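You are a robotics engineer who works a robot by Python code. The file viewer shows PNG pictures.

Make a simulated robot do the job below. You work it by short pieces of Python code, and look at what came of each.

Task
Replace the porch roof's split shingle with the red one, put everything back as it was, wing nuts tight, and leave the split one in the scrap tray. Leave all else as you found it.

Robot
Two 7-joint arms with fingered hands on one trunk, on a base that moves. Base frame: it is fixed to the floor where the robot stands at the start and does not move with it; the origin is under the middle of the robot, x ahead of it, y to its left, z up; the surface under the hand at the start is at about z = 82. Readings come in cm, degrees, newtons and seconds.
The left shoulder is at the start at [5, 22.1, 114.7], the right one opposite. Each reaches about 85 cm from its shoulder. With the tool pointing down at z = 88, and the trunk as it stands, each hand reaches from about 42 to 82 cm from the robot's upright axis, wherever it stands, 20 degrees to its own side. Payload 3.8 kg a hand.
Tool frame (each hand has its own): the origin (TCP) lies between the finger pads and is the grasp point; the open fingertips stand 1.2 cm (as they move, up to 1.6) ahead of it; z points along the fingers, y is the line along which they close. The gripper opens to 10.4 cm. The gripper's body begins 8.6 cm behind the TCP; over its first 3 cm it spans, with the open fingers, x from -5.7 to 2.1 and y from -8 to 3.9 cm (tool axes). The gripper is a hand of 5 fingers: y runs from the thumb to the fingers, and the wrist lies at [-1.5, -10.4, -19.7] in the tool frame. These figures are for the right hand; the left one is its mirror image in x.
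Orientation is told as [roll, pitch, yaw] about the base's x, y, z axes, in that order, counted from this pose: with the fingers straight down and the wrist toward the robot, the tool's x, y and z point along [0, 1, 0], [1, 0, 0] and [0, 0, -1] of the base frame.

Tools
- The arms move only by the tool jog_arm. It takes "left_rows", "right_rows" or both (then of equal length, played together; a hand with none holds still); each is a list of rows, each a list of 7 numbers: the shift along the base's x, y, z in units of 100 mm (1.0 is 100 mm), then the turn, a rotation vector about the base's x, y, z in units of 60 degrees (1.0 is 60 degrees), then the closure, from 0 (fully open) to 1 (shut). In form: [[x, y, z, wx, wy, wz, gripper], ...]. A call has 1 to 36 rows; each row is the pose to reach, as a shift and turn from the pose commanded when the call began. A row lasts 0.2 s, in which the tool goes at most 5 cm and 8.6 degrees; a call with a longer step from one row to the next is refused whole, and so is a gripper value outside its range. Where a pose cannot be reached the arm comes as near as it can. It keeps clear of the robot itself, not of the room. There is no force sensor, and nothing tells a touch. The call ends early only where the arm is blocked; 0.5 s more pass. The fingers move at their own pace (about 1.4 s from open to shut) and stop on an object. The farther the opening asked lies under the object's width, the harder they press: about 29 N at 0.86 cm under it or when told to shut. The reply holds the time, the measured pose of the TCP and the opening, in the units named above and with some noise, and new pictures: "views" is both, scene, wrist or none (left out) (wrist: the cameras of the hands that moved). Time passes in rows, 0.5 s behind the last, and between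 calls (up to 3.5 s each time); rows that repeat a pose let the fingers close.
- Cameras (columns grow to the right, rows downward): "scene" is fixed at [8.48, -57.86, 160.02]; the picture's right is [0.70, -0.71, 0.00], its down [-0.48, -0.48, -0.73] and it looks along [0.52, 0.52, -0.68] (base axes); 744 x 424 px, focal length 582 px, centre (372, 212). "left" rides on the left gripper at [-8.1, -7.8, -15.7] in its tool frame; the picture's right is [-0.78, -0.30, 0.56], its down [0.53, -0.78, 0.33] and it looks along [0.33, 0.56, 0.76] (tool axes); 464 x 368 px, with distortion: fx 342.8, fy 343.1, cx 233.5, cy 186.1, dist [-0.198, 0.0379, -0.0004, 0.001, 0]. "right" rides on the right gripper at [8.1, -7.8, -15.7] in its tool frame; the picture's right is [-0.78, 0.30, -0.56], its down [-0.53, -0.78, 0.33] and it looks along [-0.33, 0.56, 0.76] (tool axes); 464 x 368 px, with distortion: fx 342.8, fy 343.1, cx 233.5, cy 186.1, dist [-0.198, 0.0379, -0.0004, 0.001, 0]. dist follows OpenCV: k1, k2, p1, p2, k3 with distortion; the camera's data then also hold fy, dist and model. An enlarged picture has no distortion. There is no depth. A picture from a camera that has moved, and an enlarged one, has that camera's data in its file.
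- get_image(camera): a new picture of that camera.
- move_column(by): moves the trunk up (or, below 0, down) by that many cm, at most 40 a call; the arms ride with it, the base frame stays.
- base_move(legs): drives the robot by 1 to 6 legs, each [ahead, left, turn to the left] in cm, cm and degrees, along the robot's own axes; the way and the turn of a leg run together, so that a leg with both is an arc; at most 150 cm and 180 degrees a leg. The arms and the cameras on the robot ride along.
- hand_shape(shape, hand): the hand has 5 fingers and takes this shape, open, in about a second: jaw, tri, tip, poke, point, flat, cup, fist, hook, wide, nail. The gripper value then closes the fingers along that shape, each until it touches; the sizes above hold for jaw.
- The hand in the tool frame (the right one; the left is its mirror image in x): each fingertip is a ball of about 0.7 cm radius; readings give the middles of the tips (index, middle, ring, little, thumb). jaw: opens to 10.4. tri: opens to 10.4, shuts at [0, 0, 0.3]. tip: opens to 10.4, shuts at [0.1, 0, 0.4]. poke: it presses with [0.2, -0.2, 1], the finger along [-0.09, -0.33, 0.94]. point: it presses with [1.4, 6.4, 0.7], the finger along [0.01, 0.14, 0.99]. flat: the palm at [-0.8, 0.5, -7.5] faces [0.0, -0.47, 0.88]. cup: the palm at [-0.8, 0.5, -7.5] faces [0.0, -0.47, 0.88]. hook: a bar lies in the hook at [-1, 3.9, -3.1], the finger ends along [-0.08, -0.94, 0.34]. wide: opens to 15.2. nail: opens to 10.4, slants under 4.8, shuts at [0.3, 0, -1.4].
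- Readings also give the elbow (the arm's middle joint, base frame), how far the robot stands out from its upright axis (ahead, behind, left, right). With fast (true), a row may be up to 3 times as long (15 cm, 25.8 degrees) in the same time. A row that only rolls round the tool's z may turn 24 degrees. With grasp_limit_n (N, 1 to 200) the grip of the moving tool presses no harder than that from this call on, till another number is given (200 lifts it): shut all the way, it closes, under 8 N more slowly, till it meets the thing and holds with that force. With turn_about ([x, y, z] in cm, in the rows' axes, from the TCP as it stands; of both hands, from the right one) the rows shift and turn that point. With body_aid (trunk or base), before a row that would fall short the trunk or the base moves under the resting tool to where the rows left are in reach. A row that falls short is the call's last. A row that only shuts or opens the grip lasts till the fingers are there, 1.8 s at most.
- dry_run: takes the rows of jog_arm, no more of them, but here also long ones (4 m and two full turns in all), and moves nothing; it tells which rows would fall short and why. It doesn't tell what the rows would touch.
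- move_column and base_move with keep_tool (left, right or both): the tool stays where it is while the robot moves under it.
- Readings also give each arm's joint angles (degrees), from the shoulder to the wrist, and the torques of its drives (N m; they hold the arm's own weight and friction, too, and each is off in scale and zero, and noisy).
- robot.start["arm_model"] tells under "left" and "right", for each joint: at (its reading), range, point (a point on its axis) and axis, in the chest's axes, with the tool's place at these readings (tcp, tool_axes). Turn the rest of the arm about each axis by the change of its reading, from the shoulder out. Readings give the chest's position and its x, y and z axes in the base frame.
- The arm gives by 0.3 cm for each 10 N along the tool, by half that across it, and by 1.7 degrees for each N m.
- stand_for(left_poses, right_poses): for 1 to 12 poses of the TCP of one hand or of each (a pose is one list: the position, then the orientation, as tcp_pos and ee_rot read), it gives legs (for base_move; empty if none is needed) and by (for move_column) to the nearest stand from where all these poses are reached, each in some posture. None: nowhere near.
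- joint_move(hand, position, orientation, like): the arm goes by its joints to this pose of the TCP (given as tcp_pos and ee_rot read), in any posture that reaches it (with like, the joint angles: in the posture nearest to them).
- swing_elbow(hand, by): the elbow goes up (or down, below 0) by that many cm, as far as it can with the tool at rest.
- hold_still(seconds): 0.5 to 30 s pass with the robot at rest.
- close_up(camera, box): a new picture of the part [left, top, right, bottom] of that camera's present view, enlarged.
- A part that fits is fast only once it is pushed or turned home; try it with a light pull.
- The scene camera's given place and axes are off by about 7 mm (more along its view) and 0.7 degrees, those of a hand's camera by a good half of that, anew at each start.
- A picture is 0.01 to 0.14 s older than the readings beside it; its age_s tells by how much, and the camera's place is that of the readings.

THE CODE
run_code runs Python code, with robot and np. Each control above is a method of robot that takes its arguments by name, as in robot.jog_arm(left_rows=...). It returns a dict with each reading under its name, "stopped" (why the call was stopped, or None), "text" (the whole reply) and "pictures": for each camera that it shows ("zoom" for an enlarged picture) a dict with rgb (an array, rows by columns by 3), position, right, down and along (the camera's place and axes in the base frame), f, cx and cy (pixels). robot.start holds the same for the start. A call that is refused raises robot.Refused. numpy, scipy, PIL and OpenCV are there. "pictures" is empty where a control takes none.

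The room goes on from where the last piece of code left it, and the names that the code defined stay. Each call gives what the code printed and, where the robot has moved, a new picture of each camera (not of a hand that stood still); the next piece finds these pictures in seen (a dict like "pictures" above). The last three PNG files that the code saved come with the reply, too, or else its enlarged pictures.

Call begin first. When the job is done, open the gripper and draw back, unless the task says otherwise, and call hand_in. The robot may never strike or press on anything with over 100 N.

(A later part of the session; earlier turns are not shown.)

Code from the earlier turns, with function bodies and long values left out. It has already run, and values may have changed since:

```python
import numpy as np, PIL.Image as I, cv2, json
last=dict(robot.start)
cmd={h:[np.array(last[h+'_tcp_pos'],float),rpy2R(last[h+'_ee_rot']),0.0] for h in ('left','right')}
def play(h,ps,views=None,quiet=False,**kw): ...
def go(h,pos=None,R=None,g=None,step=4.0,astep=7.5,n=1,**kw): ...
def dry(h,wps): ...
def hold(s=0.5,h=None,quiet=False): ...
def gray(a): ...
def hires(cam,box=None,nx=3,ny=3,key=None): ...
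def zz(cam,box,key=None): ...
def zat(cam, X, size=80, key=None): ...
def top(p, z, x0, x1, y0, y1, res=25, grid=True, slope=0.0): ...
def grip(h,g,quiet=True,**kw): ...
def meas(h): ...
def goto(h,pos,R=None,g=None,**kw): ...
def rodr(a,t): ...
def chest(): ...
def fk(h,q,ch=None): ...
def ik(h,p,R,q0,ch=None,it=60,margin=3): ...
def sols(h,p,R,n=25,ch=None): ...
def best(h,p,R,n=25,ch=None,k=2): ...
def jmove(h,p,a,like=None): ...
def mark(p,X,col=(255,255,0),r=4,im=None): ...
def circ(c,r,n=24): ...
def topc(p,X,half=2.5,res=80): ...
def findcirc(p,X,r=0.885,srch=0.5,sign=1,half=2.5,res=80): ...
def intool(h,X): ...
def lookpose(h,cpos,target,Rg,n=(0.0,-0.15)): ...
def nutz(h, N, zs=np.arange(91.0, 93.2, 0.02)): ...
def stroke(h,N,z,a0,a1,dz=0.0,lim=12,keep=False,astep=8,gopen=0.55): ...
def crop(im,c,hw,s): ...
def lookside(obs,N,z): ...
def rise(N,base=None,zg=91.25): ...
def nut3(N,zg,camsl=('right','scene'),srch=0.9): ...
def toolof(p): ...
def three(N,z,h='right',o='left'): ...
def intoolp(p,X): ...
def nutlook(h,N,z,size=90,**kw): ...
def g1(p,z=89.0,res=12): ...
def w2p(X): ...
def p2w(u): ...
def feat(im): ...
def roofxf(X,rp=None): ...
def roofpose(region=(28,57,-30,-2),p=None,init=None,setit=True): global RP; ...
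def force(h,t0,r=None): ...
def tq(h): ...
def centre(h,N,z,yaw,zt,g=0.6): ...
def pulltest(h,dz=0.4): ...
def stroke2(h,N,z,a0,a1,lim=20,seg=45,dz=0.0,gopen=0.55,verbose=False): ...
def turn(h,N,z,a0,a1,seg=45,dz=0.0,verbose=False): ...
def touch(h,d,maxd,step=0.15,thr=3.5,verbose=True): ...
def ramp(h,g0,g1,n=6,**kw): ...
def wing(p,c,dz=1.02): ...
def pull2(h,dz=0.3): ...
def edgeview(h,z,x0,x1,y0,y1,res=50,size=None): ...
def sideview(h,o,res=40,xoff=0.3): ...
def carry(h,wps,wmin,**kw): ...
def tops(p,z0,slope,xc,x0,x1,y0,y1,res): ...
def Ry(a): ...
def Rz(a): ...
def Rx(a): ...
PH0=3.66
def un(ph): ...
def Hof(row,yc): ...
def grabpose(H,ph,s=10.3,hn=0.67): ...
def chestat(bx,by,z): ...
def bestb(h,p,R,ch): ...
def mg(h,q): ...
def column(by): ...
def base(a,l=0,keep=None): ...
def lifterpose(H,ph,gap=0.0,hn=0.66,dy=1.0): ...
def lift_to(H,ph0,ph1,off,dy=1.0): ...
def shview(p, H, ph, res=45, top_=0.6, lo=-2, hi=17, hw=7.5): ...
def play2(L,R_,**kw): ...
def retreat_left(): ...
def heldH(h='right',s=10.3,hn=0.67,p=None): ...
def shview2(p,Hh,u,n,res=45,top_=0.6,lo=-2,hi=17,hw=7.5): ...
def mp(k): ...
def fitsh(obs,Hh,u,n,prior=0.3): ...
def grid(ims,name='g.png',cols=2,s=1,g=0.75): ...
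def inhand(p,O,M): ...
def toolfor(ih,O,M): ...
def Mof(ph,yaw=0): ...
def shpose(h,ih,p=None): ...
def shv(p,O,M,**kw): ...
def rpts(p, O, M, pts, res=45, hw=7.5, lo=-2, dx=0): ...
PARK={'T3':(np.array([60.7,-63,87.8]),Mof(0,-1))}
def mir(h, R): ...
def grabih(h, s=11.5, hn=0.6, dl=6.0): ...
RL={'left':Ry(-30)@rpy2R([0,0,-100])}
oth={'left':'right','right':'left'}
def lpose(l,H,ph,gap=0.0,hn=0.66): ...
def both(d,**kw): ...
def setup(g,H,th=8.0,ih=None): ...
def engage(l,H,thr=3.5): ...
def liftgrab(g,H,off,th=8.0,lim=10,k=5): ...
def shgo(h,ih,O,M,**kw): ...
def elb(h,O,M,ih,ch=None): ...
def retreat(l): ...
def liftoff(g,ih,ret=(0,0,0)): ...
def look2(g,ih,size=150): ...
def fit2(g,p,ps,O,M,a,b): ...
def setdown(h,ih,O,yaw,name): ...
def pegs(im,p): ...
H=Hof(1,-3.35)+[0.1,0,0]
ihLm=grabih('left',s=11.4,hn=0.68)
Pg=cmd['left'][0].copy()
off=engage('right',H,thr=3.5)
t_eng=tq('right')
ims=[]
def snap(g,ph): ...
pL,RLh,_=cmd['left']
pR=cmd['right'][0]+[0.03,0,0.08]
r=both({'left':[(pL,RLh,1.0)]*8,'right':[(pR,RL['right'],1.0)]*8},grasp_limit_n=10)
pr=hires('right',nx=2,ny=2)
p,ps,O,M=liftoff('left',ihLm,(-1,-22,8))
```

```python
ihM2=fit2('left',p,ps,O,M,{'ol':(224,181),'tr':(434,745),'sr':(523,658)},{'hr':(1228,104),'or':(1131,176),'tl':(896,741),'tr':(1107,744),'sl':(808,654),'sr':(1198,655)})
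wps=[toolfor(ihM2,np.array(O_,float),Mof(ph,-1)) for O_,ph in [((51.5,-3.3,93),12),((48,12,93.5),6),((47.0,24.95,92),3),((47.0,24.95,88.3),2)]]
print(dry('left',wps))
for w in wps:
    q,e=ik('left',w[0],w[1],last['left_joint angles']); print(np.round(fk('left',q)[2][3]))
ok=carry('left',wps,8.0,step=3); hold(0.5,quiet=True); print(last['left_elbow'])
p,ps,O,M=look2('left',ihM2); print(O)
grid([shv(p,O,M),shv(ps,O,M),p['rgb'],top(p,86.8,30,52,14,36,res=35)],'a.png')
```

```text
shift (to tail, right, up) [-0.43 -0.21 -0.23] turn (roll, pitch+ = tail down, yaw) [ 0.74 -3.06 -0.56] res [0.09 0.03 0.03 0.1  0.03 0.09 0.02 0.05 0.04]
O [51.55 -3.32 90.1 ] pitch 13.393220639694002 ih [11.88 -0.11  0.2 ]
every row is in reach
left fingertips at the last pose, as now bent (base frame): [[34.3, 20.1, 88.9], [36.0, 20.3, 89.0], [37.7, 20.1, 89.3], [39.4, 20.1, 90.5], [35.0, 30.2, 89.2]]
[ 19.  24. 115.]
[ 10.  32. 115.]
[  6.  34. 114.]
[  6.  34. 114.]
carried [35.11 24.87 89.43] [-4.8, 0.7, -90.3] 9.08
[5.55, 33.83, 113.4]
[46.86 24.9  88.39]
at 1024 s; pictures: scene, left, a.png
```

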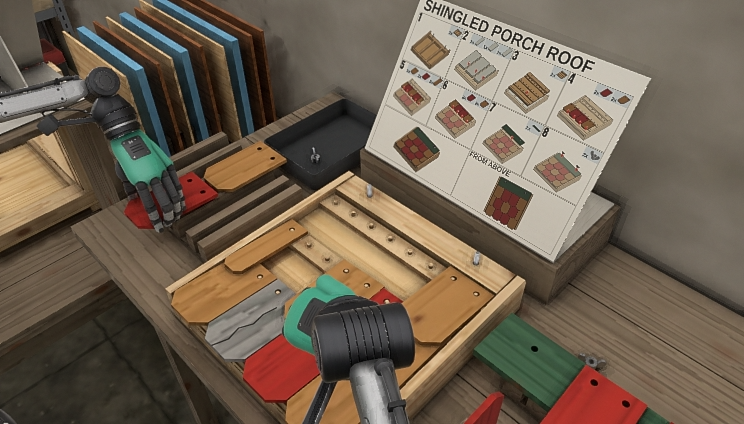

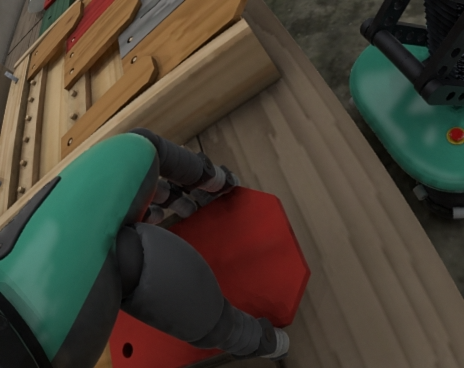

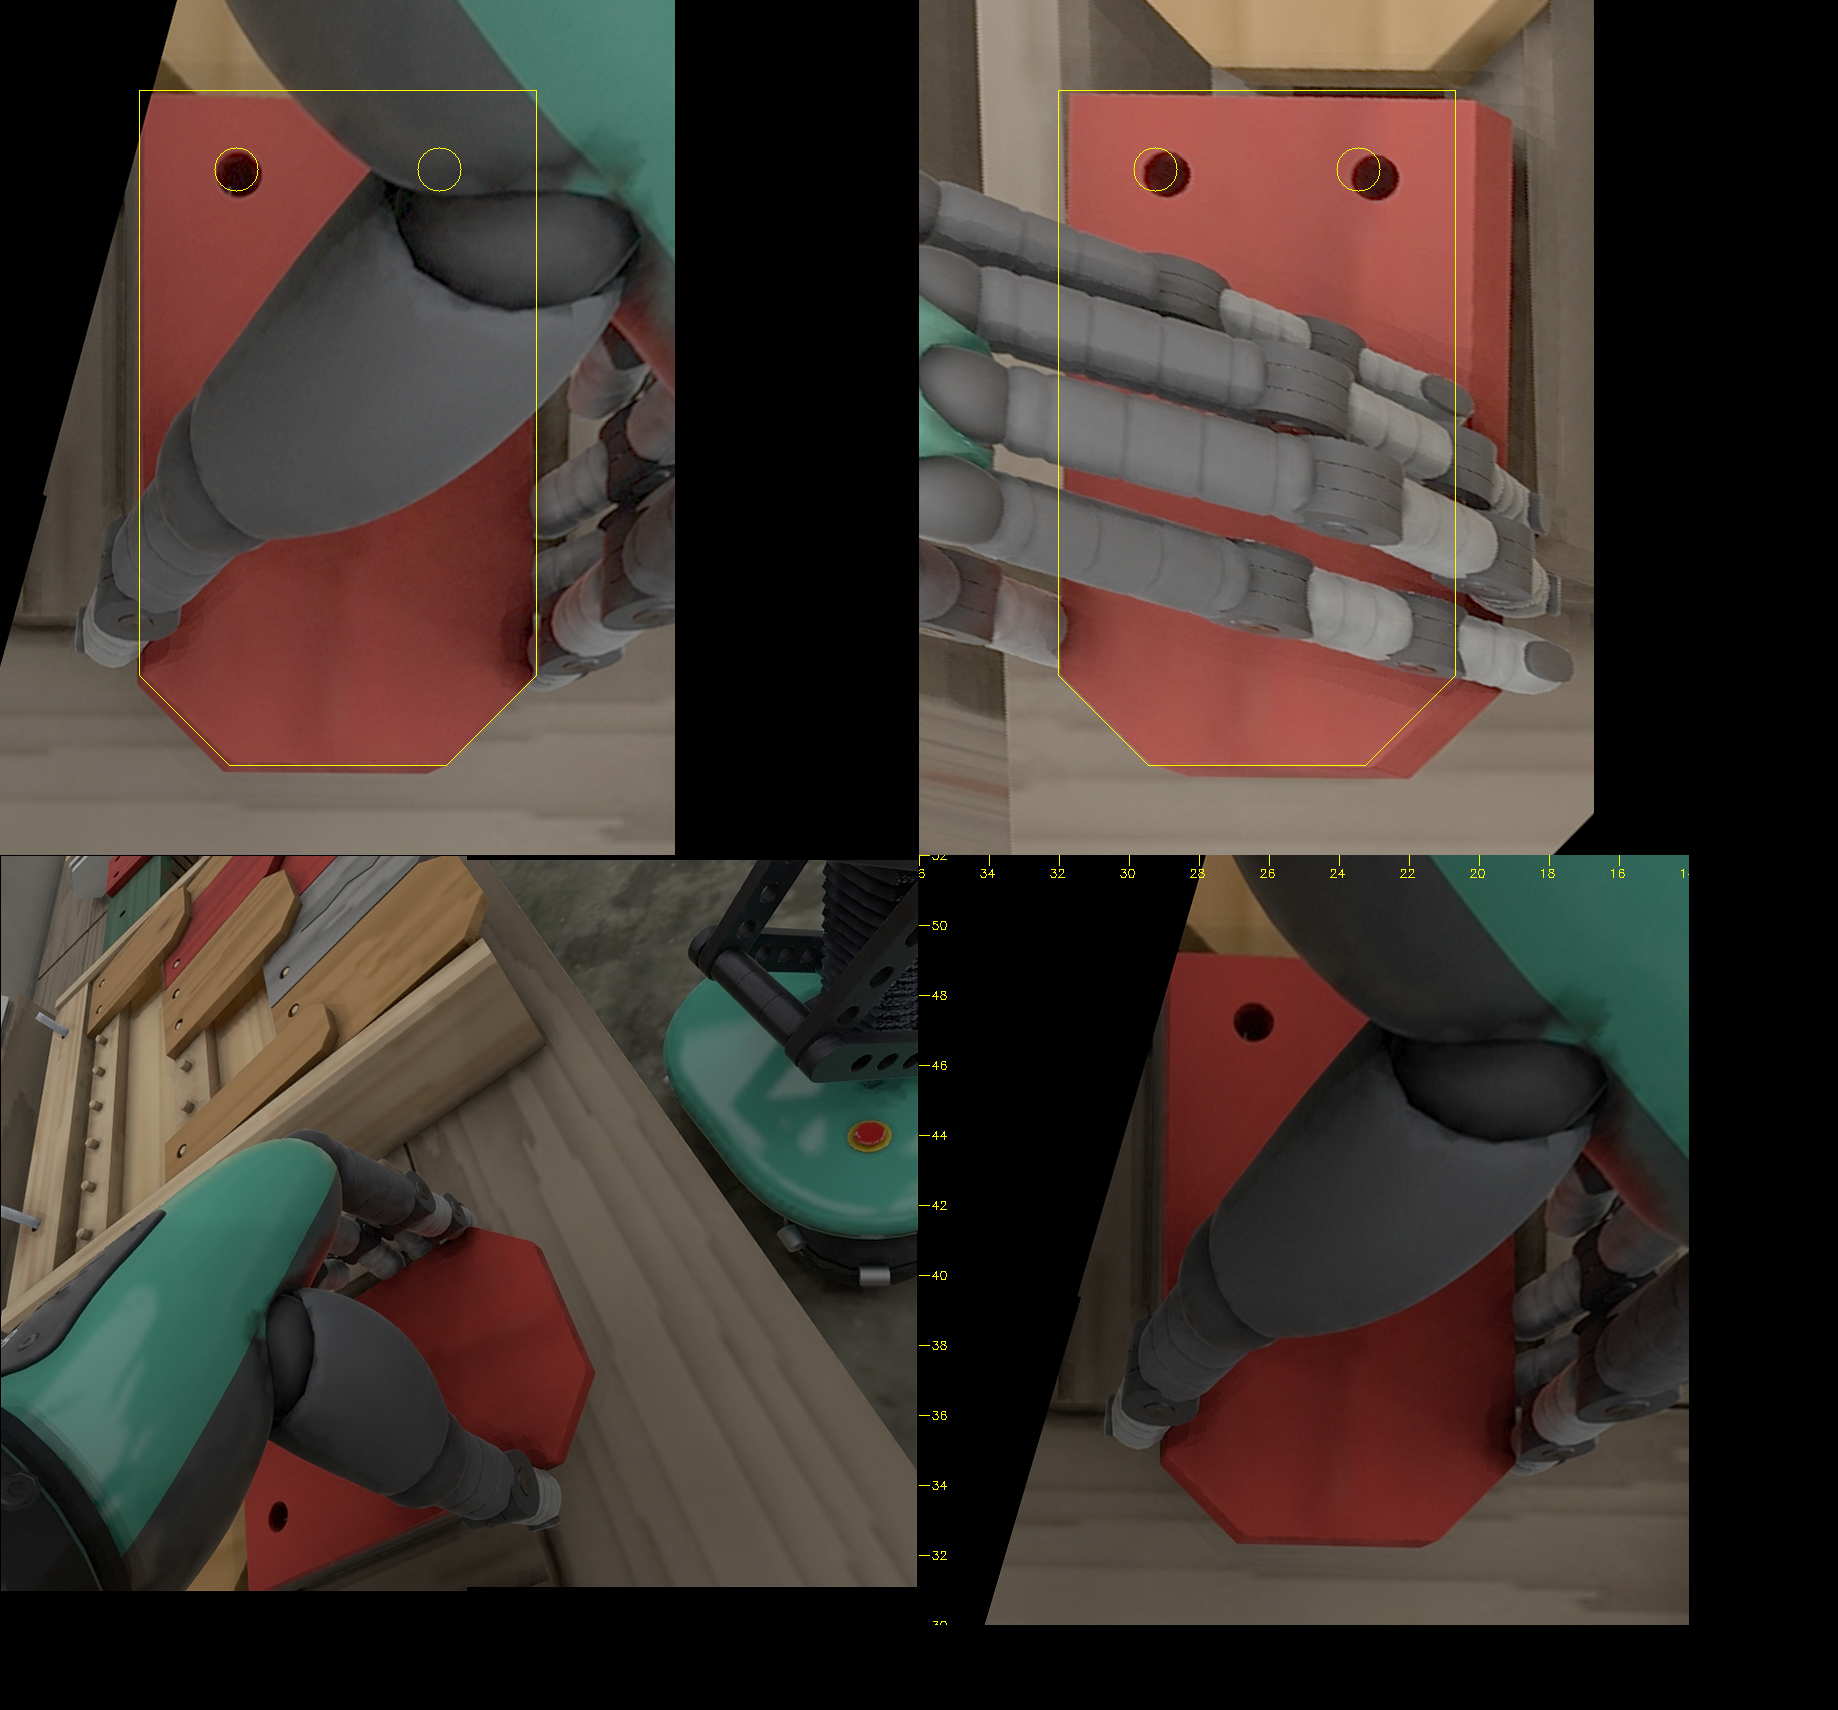

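```python
setdown('left',ihM2,(47.45,24.95,86.9),-0.5,'M2')
```

```text
0.25 [-0.25  0.59 -0.35] [-0.11  0.05  0.05]
0.05 [-0.42  0.01 -0.71] [-0.05 -0.07  0.11]
-0.08 [ 0.29  0.06 -2.46] [-0.21 -0.05 -0.03]
at 1034 s; pictures: scene, left, a.png
```

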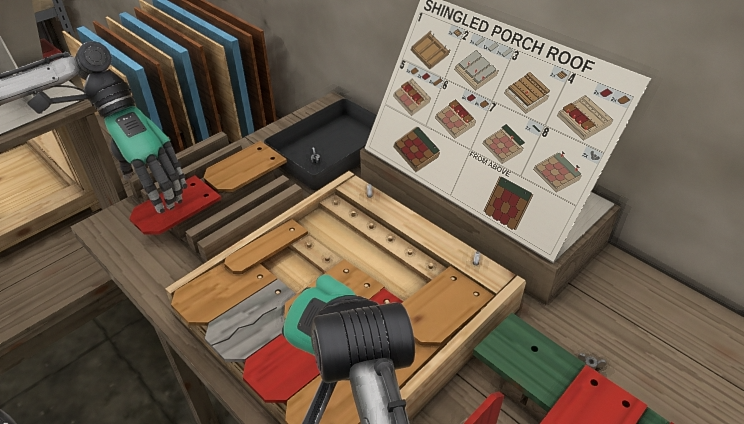

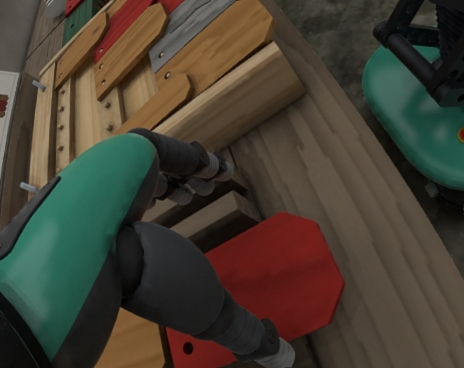

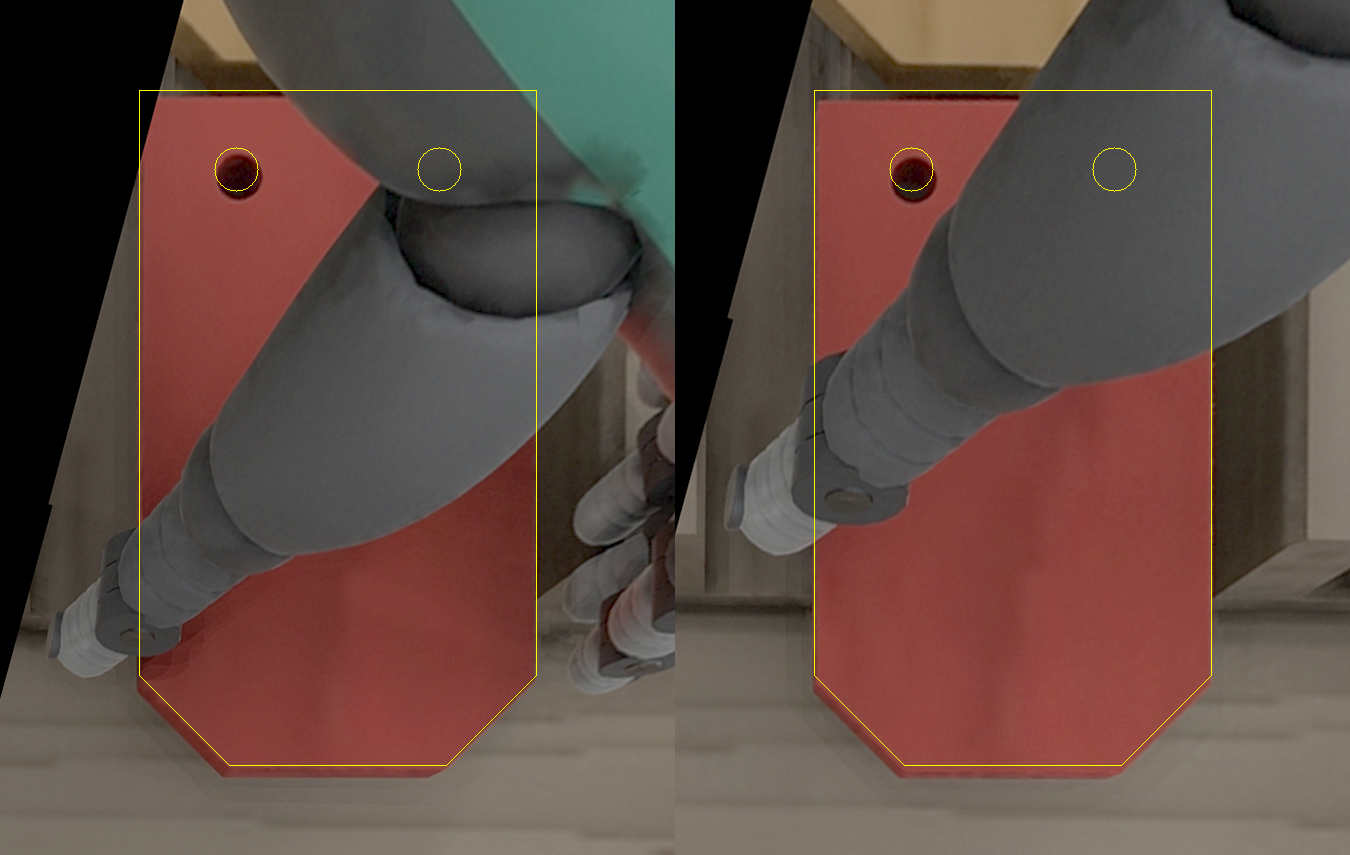

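```python
PARK['M2']=(np.array([47.27,24.95,86.9]),Mof(0,-0.5))
H=Hof(1,-12.35)+[0.1,0,0]; Pg,Rg=toolfor(ihLm,H,Mof(PH0+6.7))
go('left',(38,18,99),quiet=True); go('left',Pg+[2,6,10],Rg,quiet=True)
go('right',lpose('right',H,PH0,2.0)+[0,-8,7],RL['right'],g=1.0,quiet=True)
im=setup('left',H,th=6.7,ih=ihLm)
ps=zat('scene',H+[-6,0,1],170)
grid([im,shv(ps,H,Mof(PH0))],'a.png')
```

```text
grabber F [-0.69 -1.33 -5.08] err [-0.12 -0.1   0.29] [21.46, 18.47, 110.77] [18.86, -55.16, 115.64]
by camera [-0.21  0.13  0.12]
at 1048 s; pictures: scene, right, left, a.png
```

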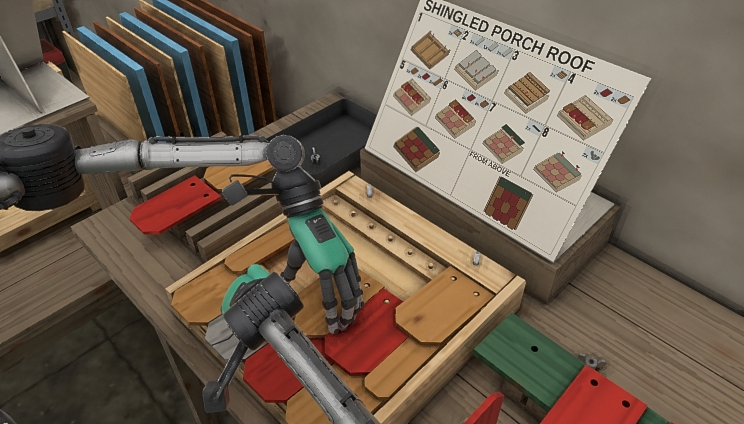

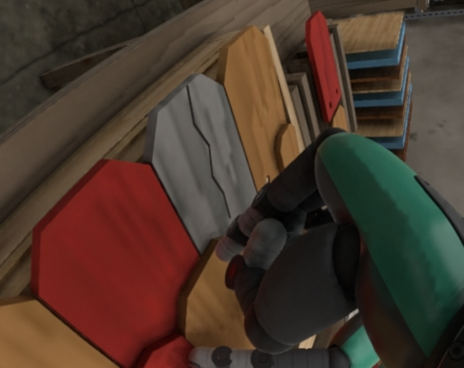

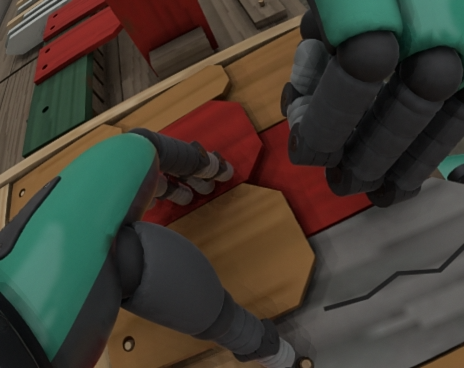

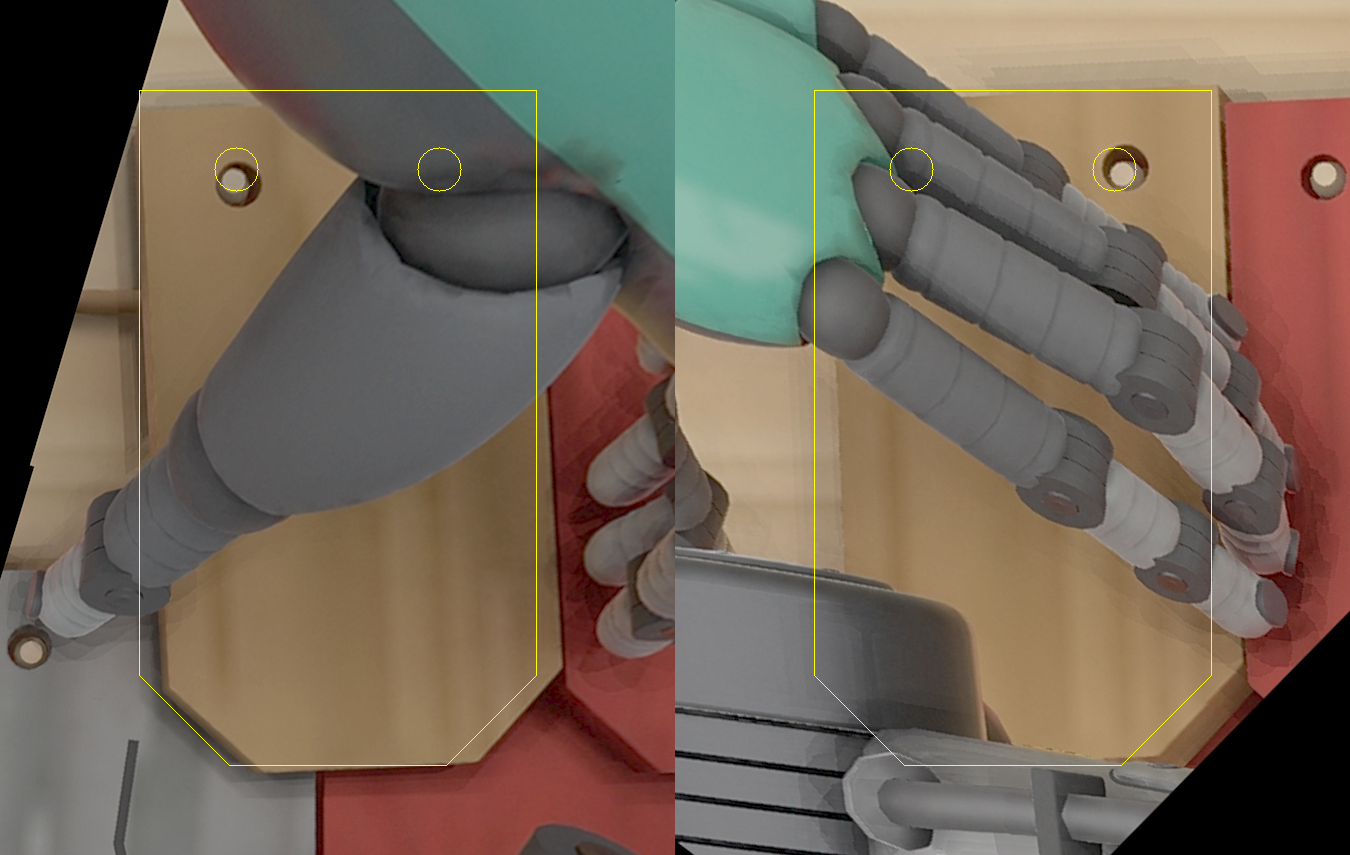

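```python
def engage2(l,H,dy=0.0):
    u,n=un(PH0); P=lpose(l,H,PH0,0.6)+[0,dy,0]
    go(l,P+[0,0,1.2],step=1,quiet=True); go(l,P+[0,0,0.65],quiet=True)
    hit=touch(l,[0,0,-1],1.0,step=0.12,thr=2.5,verbose=False); dz=cmd[l][0][2]-P[2]; print('floor',hit,round(dz,2))
    go(l,P+[0,0,min(dz+0.05,0.12)],quiet=True); t0=tq(l); p0=cmd[l][0].copy(); print('free tip',last[l+'_fingertips'][0])
    for s in np.arange(0.5,1.75,0.15):
        r=go(l,p0-u*s,quiet=True); F=force(l,t0); tip=r[l+'_fingertips'][0]
        if tip[1]<-0.52 or F[0]>6: break
    off=cmd[l][0]-lpose(l,H,PH0); print('tail',off,tip,F); return off
def liftgrab2(g,H,off,th=7.0,lim=10,feed=0.02):
    l=oth[g]
    for a0,a1 in [(0,th/2),(th/2,th)]:
        L=[(lpose(l,H,PH0+a)+off+[feed*a,0,0],RL[l],1.0) for a in np.linspace(a0,a1,4)[1:]]
        r=play(l,L,quiet=True); print(a1,r[l+'_fingertips'][0])
    p,R,_=cmd[g]; r=both({l:[(cmd[l][0]+[0.03,0,0.08],RL[l],1.0)]*8,g:[(p,R,1.0)]*8},grasp_limit_n=lim)
    print('w',r[g+'_grip_width'],r[g+'_fingertips'],'lifter tip',r[l+'_fingertips'][0])
    p=hires(g,nx=2,ny=2); return p,shv(p,H,Mof(PH0+th))
t0=tq('left'); go('left',cmd['left'][0]+[0.1,-0.25,0.2],quiet=True); print(force('left',t0),meas('left')[0]-cmd['left'][0])
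off=engage2('right',H,dy=-0.3)
p,im=liftgrab2('left',H,off,th=7.4)
pr=hires('right',nx=2,ny=2)
grid([im,pr['rgb']],'a.png',cols=2)
```

```text
[ 0.57 -0.12  3.21] [-0.05  0.16  0.13]
floor True -0.07
free tip [0.24, -0.08, 0.31]
tail [ 0.65 -0.3  -0.06] [0.26, -0.28, 0.25] [ 6.3  -3.41  2.61]
3.7 [0.29, 0.55, 0.38]
7.4 [0.34, -0.22, 0.19]
w 8.99 [[-0.56, 5.05, 0.5], [1.09, 5.01, 0.4], [2.84, 5.01, -0.04], [4.34, 5.26, -1.57], [-0.04, -4.92, 0.37]] lifter tip [0.4, -0.9, -0.2]
at 1068 s; pictures: scene, right, left, a.png
```

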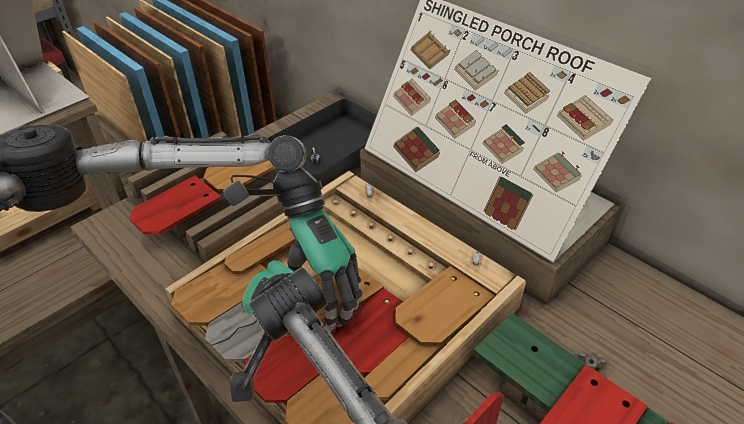

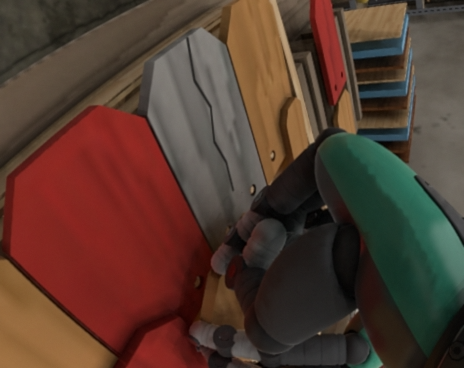

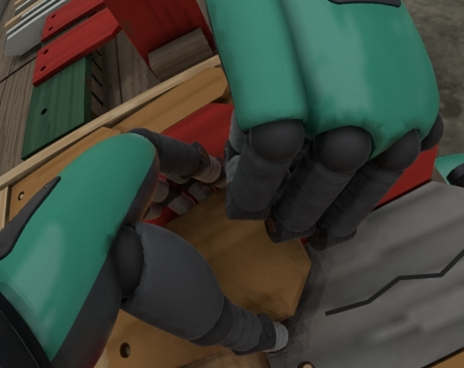

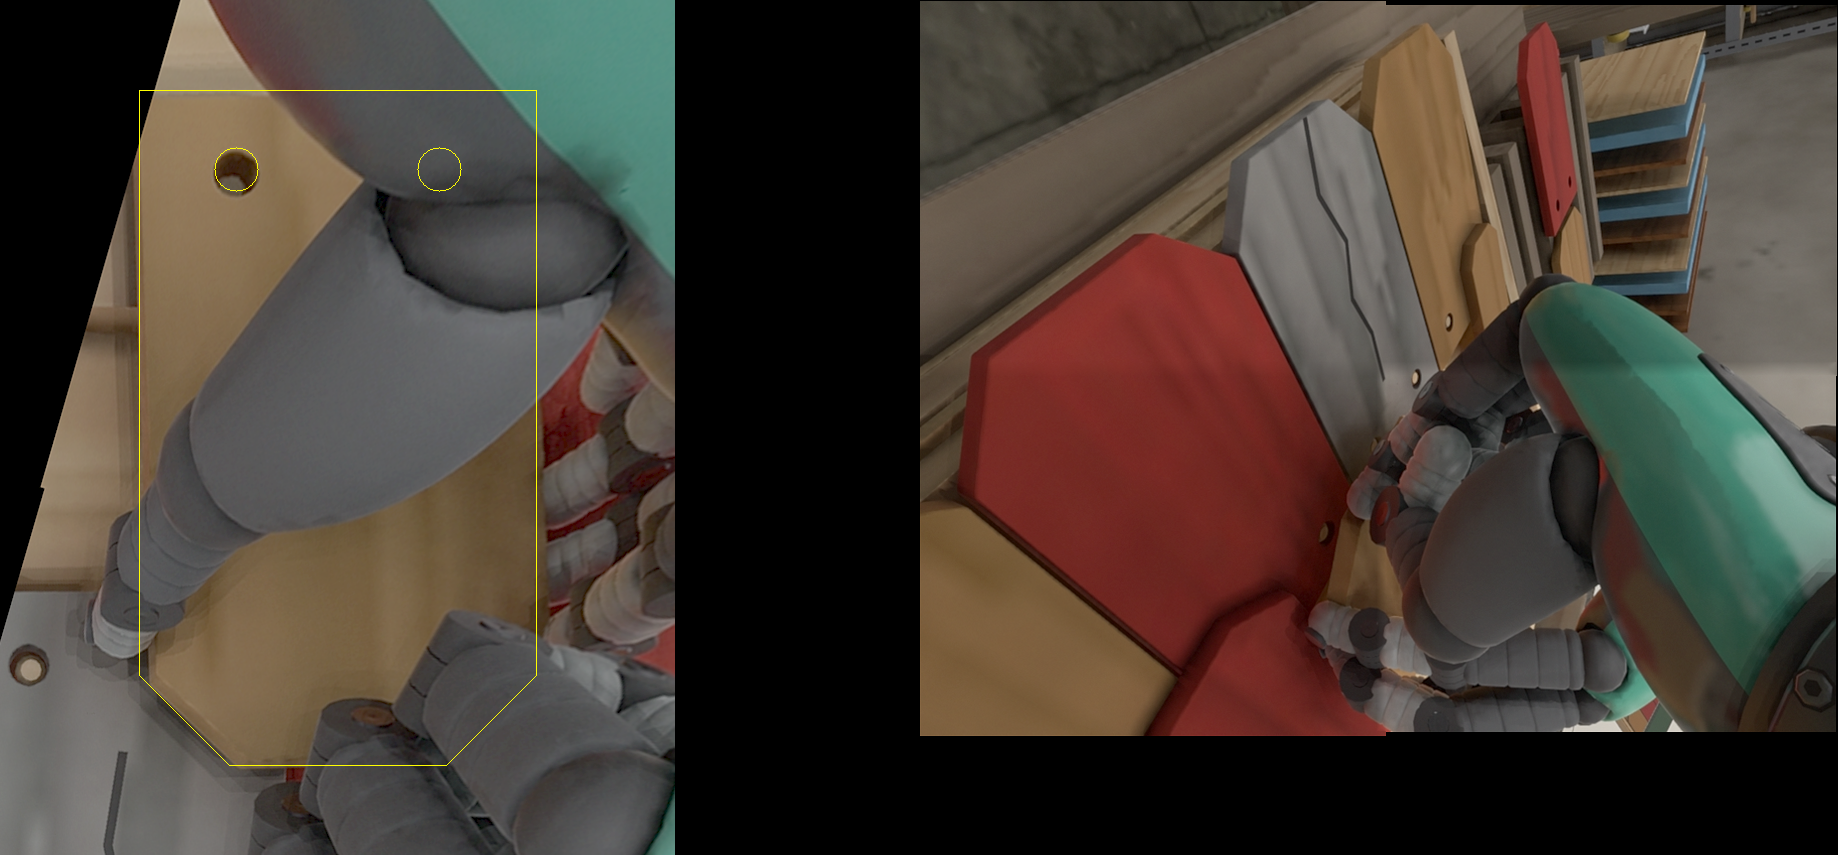

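```python
p,ps,O,M=liftoff('left',ihLm,(-4,-22,10))
```

```text
8.63 [[-0.67, 5.04, 0.48], [1.13, 4.9, 0.4], [2.71, 4.78, 0.03], [4.29, 5.63, -1.9], [0.06, -4.87, 0.26]]
at 1075 s; pictures: scene, right, left, a.png
```

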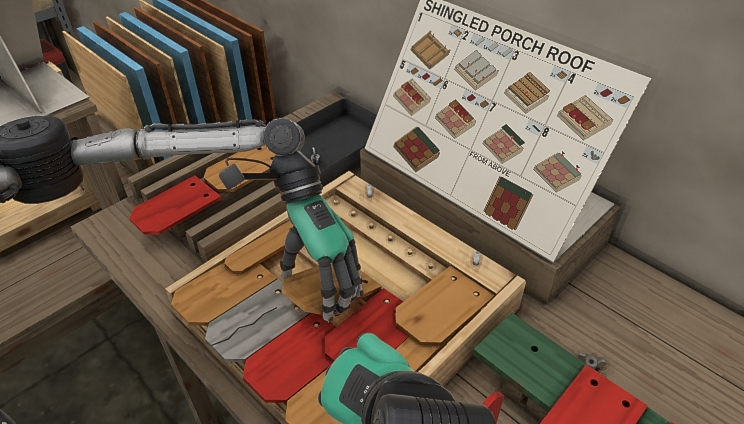

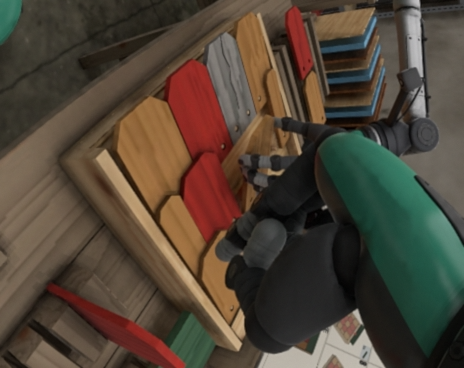

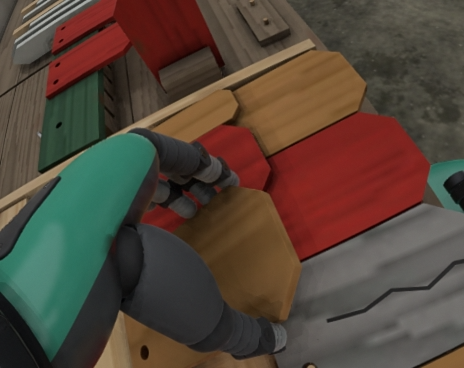

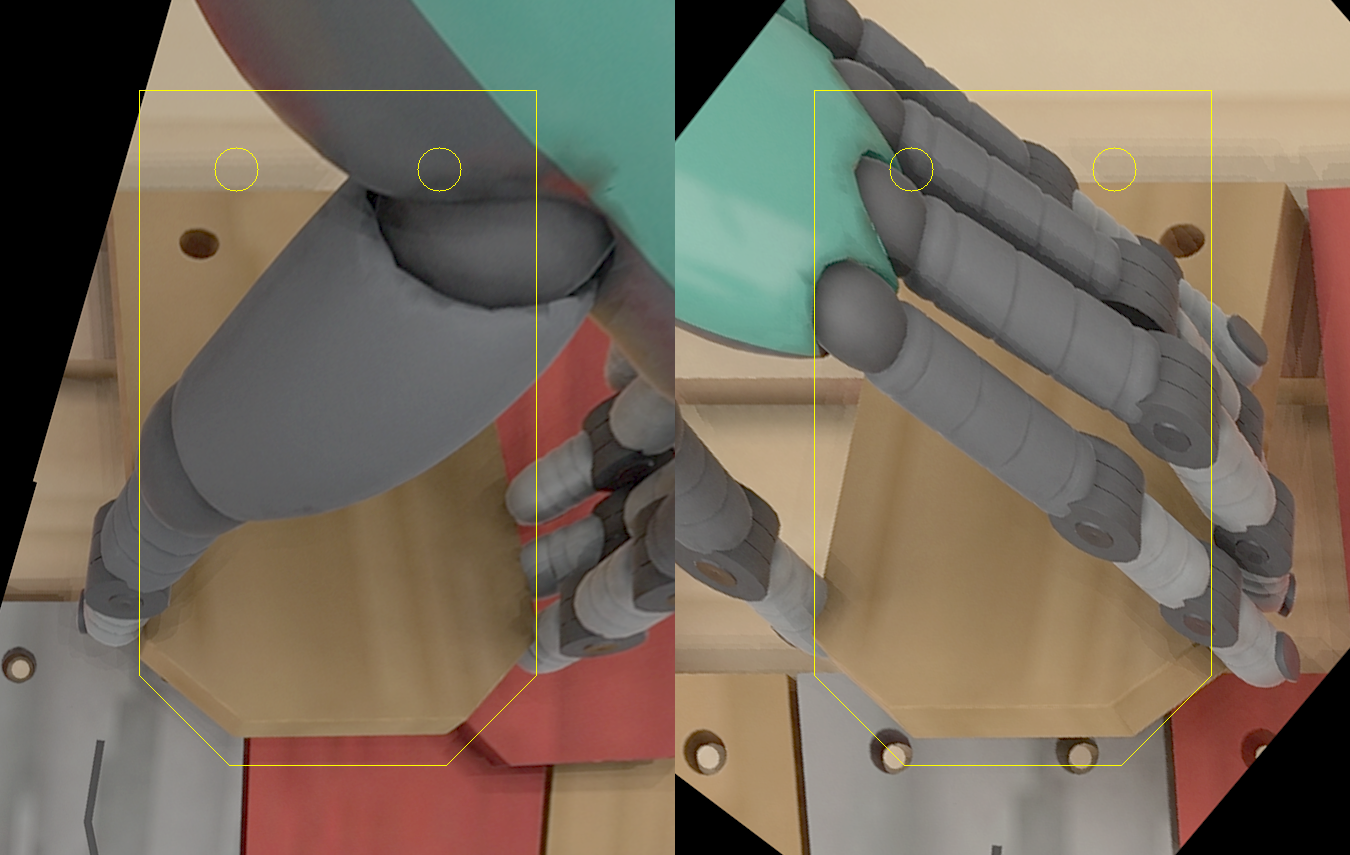

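```python
ihM3=fit2('left',p,ps,O,M,{'ol':(199,243),'hl':(113,192),'tl':(238,719),'tr':(457,717),'sl':(155,641)},{'hr':(1285,185),'or':(1182,241),'tl':(893,706),'tr':(1109,704),'sr':(1208,634)})
print(meas('left'))
```

```text
shift (to tail, right, up) [-0.69 -0.   -0.6 ] turn (roll, pitch+ = tail down, yaw) [ -0.7  -13.31   1.18] res [0.02 0.07 0.11 0.14 0.25 0.09 0.06 0.11 0.06 0.11]
O [ 51.46 -12.3   87.95] pitch 23.59749434893192 ih [12.06 -0.22  2.33]
(array([ 40.45, -12.59,  93.74]), array([[ 0.96,  0.  , -0.28],
       [ 0.  , -1.  ,  0.  ],
       [-0.28, -0.  , -0.96]]))
at 1075 s; pictures: a.png
```

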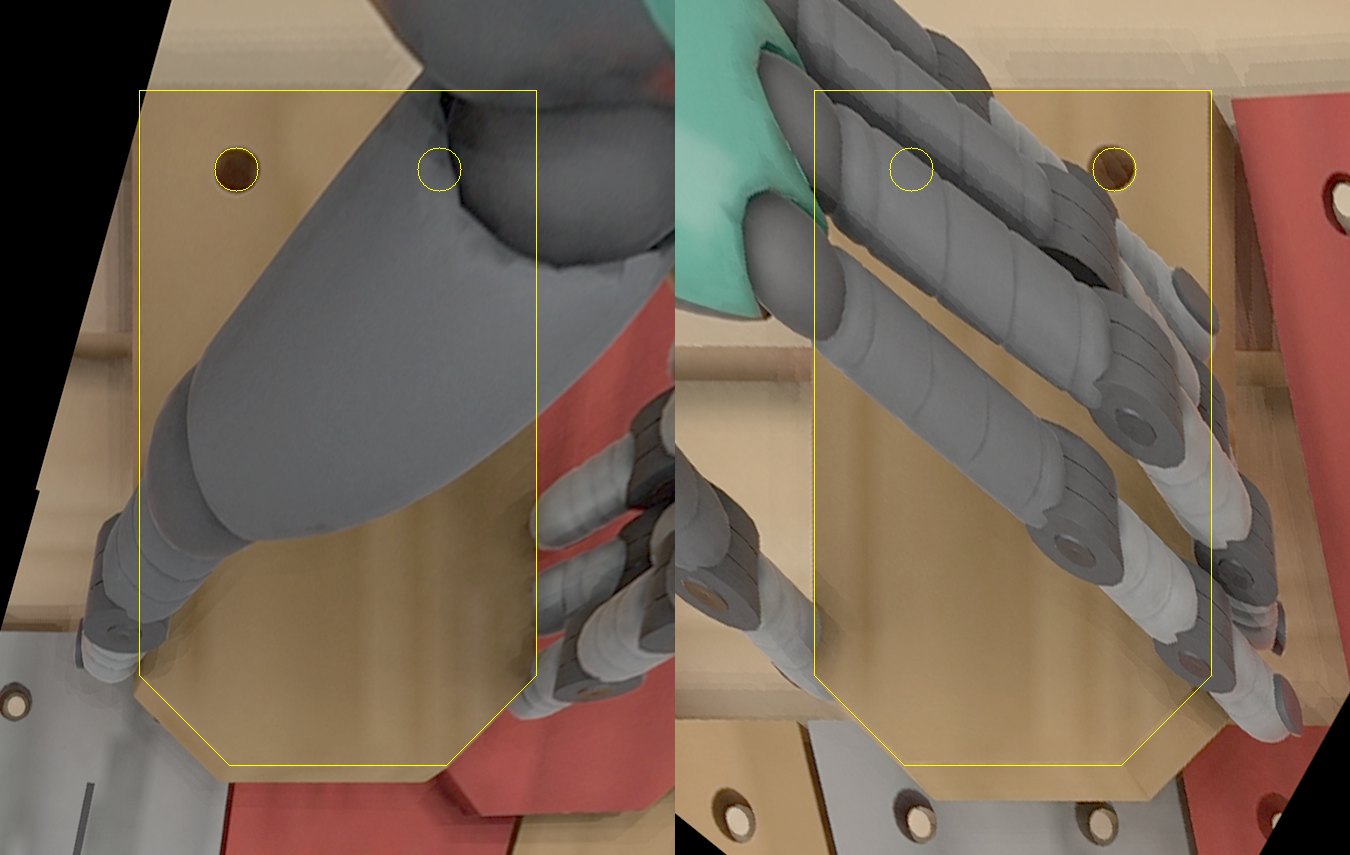

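```python
Rnow=cmd['left'][1].copy(); err=meas('left')[0]-cmd['left'][0]; print(err)
def pv(ph,xh,y): 
    u,n=un(ph); return np.array([xh,y,87.74])+12.25*u+0.45*n+[0.1,0,0.34]
for ph,xh in [(21,51.6),(18,51.8),(15,51.87),(13,51.87),(11.5,51.87)]:
    go('left',pv(ph,xh,-12.55)+[0.1,0,0],Rz(-0.8)@Rnow,step=0.5,quiet=True)
hold(0.5,quiet=True); print(meas('left')[0],last['left_grip_width'],last['left_fingertips'])
p=hires('left',nx=2,ny=2); ps=zat('scene',H+[-6,0,1],150); H3=np.array([51.87,-12.42,87.74])
grid([shv(p,H3,Mof(11.5)),shv(ps,H3,Mof(11.5))],'a.png')
```

```text
[-0.17  0.01  0.08]
[ 39.88 -12.77  91.  ] 8.47 [[-0.62, 4.94, 0.39], [1.13, 4.9, 0.4], [2.7, 4.93, 0.01], [4.29, 5.63, -1.9], [-0.01, -4.93, 0.34]]
at 1078 s; pictures: scene, left, a.png
```

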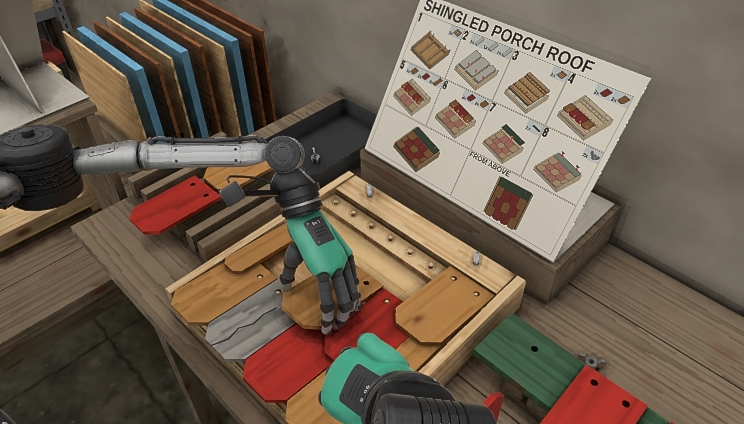

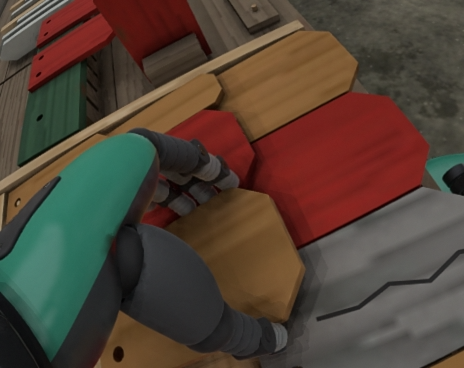

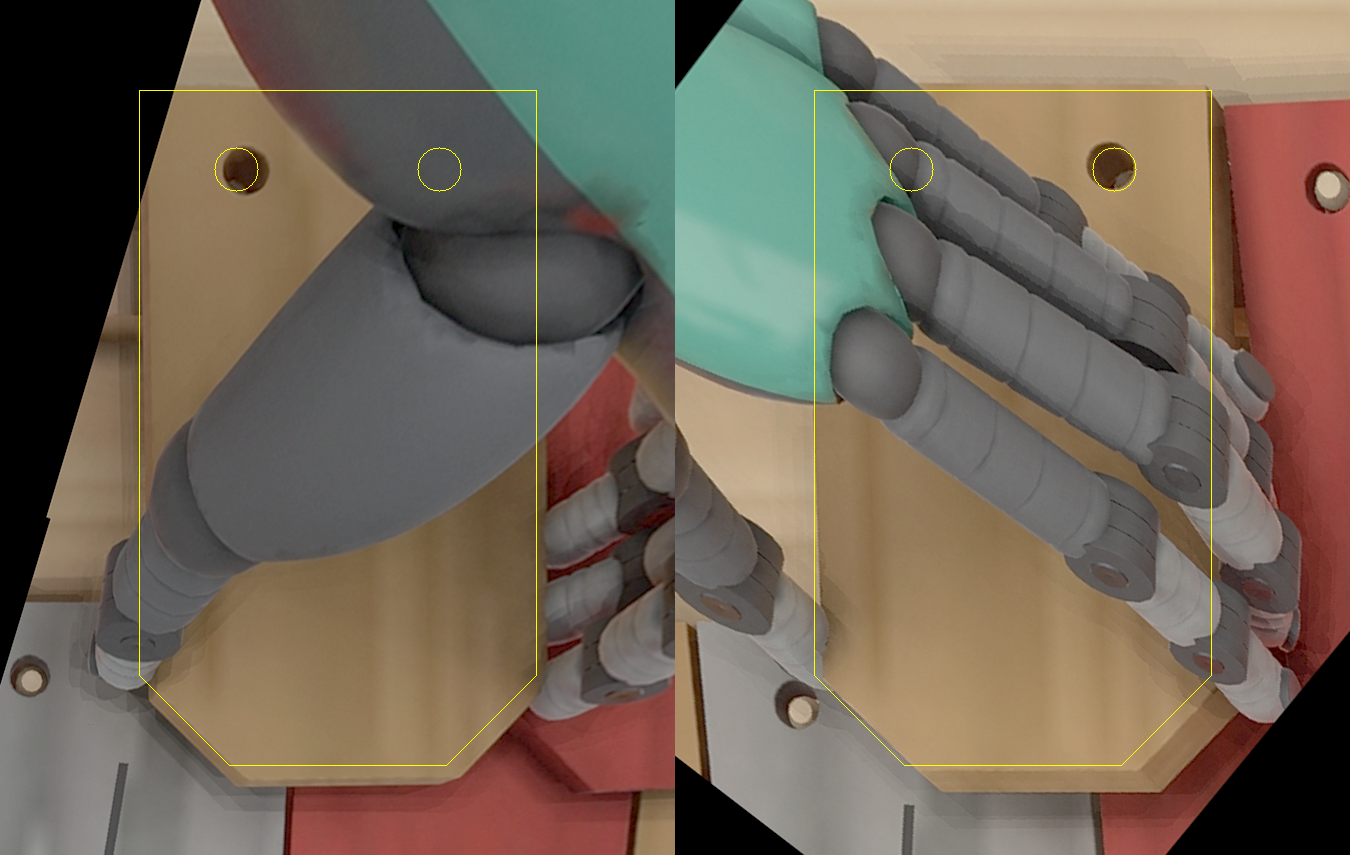

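```python
ihx=fit2('left',p,ps,H3,Mof(11.5),{'ol':(246,171),'tl':(243,778),'tr':(462,776),'sl':(157,685)},{'hr':(1207,86),'or':(1111,165),'tl':(918,771),'tr':(1133,771)})
Oc,Mc=shpose('left',ihx,p); print('holes',Oc+Mc@[1.75,-2.25,0],Oc+Mc@[1.75,2.25,0])
z1=zat('left',Oc+Mc@[1.75,-2.25,0.3],50); z2=zat('scene',Oc+Mc@[1.75,2.25,0.3],40); z3=hires('right',nx=2,ny=2)
grid([z1['rgb'],z2['rgb'],z3['rgb']],'b.png',cols=2,g=0.6)
```

```text
shift (to tail, right, up) [0.23 0.27 0.15] turn (roll, pitch+ = tail down, yaw) [0.08 0.81 0.8 ] res [0.04 0.07 0.06 0.07 0.01 0.04 0.08 0.01]
O [ 51.71 -12.55  88.07] pitch 10.69365573056017 ih [12.22 -0.27 -0.43]
holes [ 49.95 -10.32  88.4 ] [ 50.02 -14.82  88.39]
at 1078 s; pictures: a.png, b.png
```

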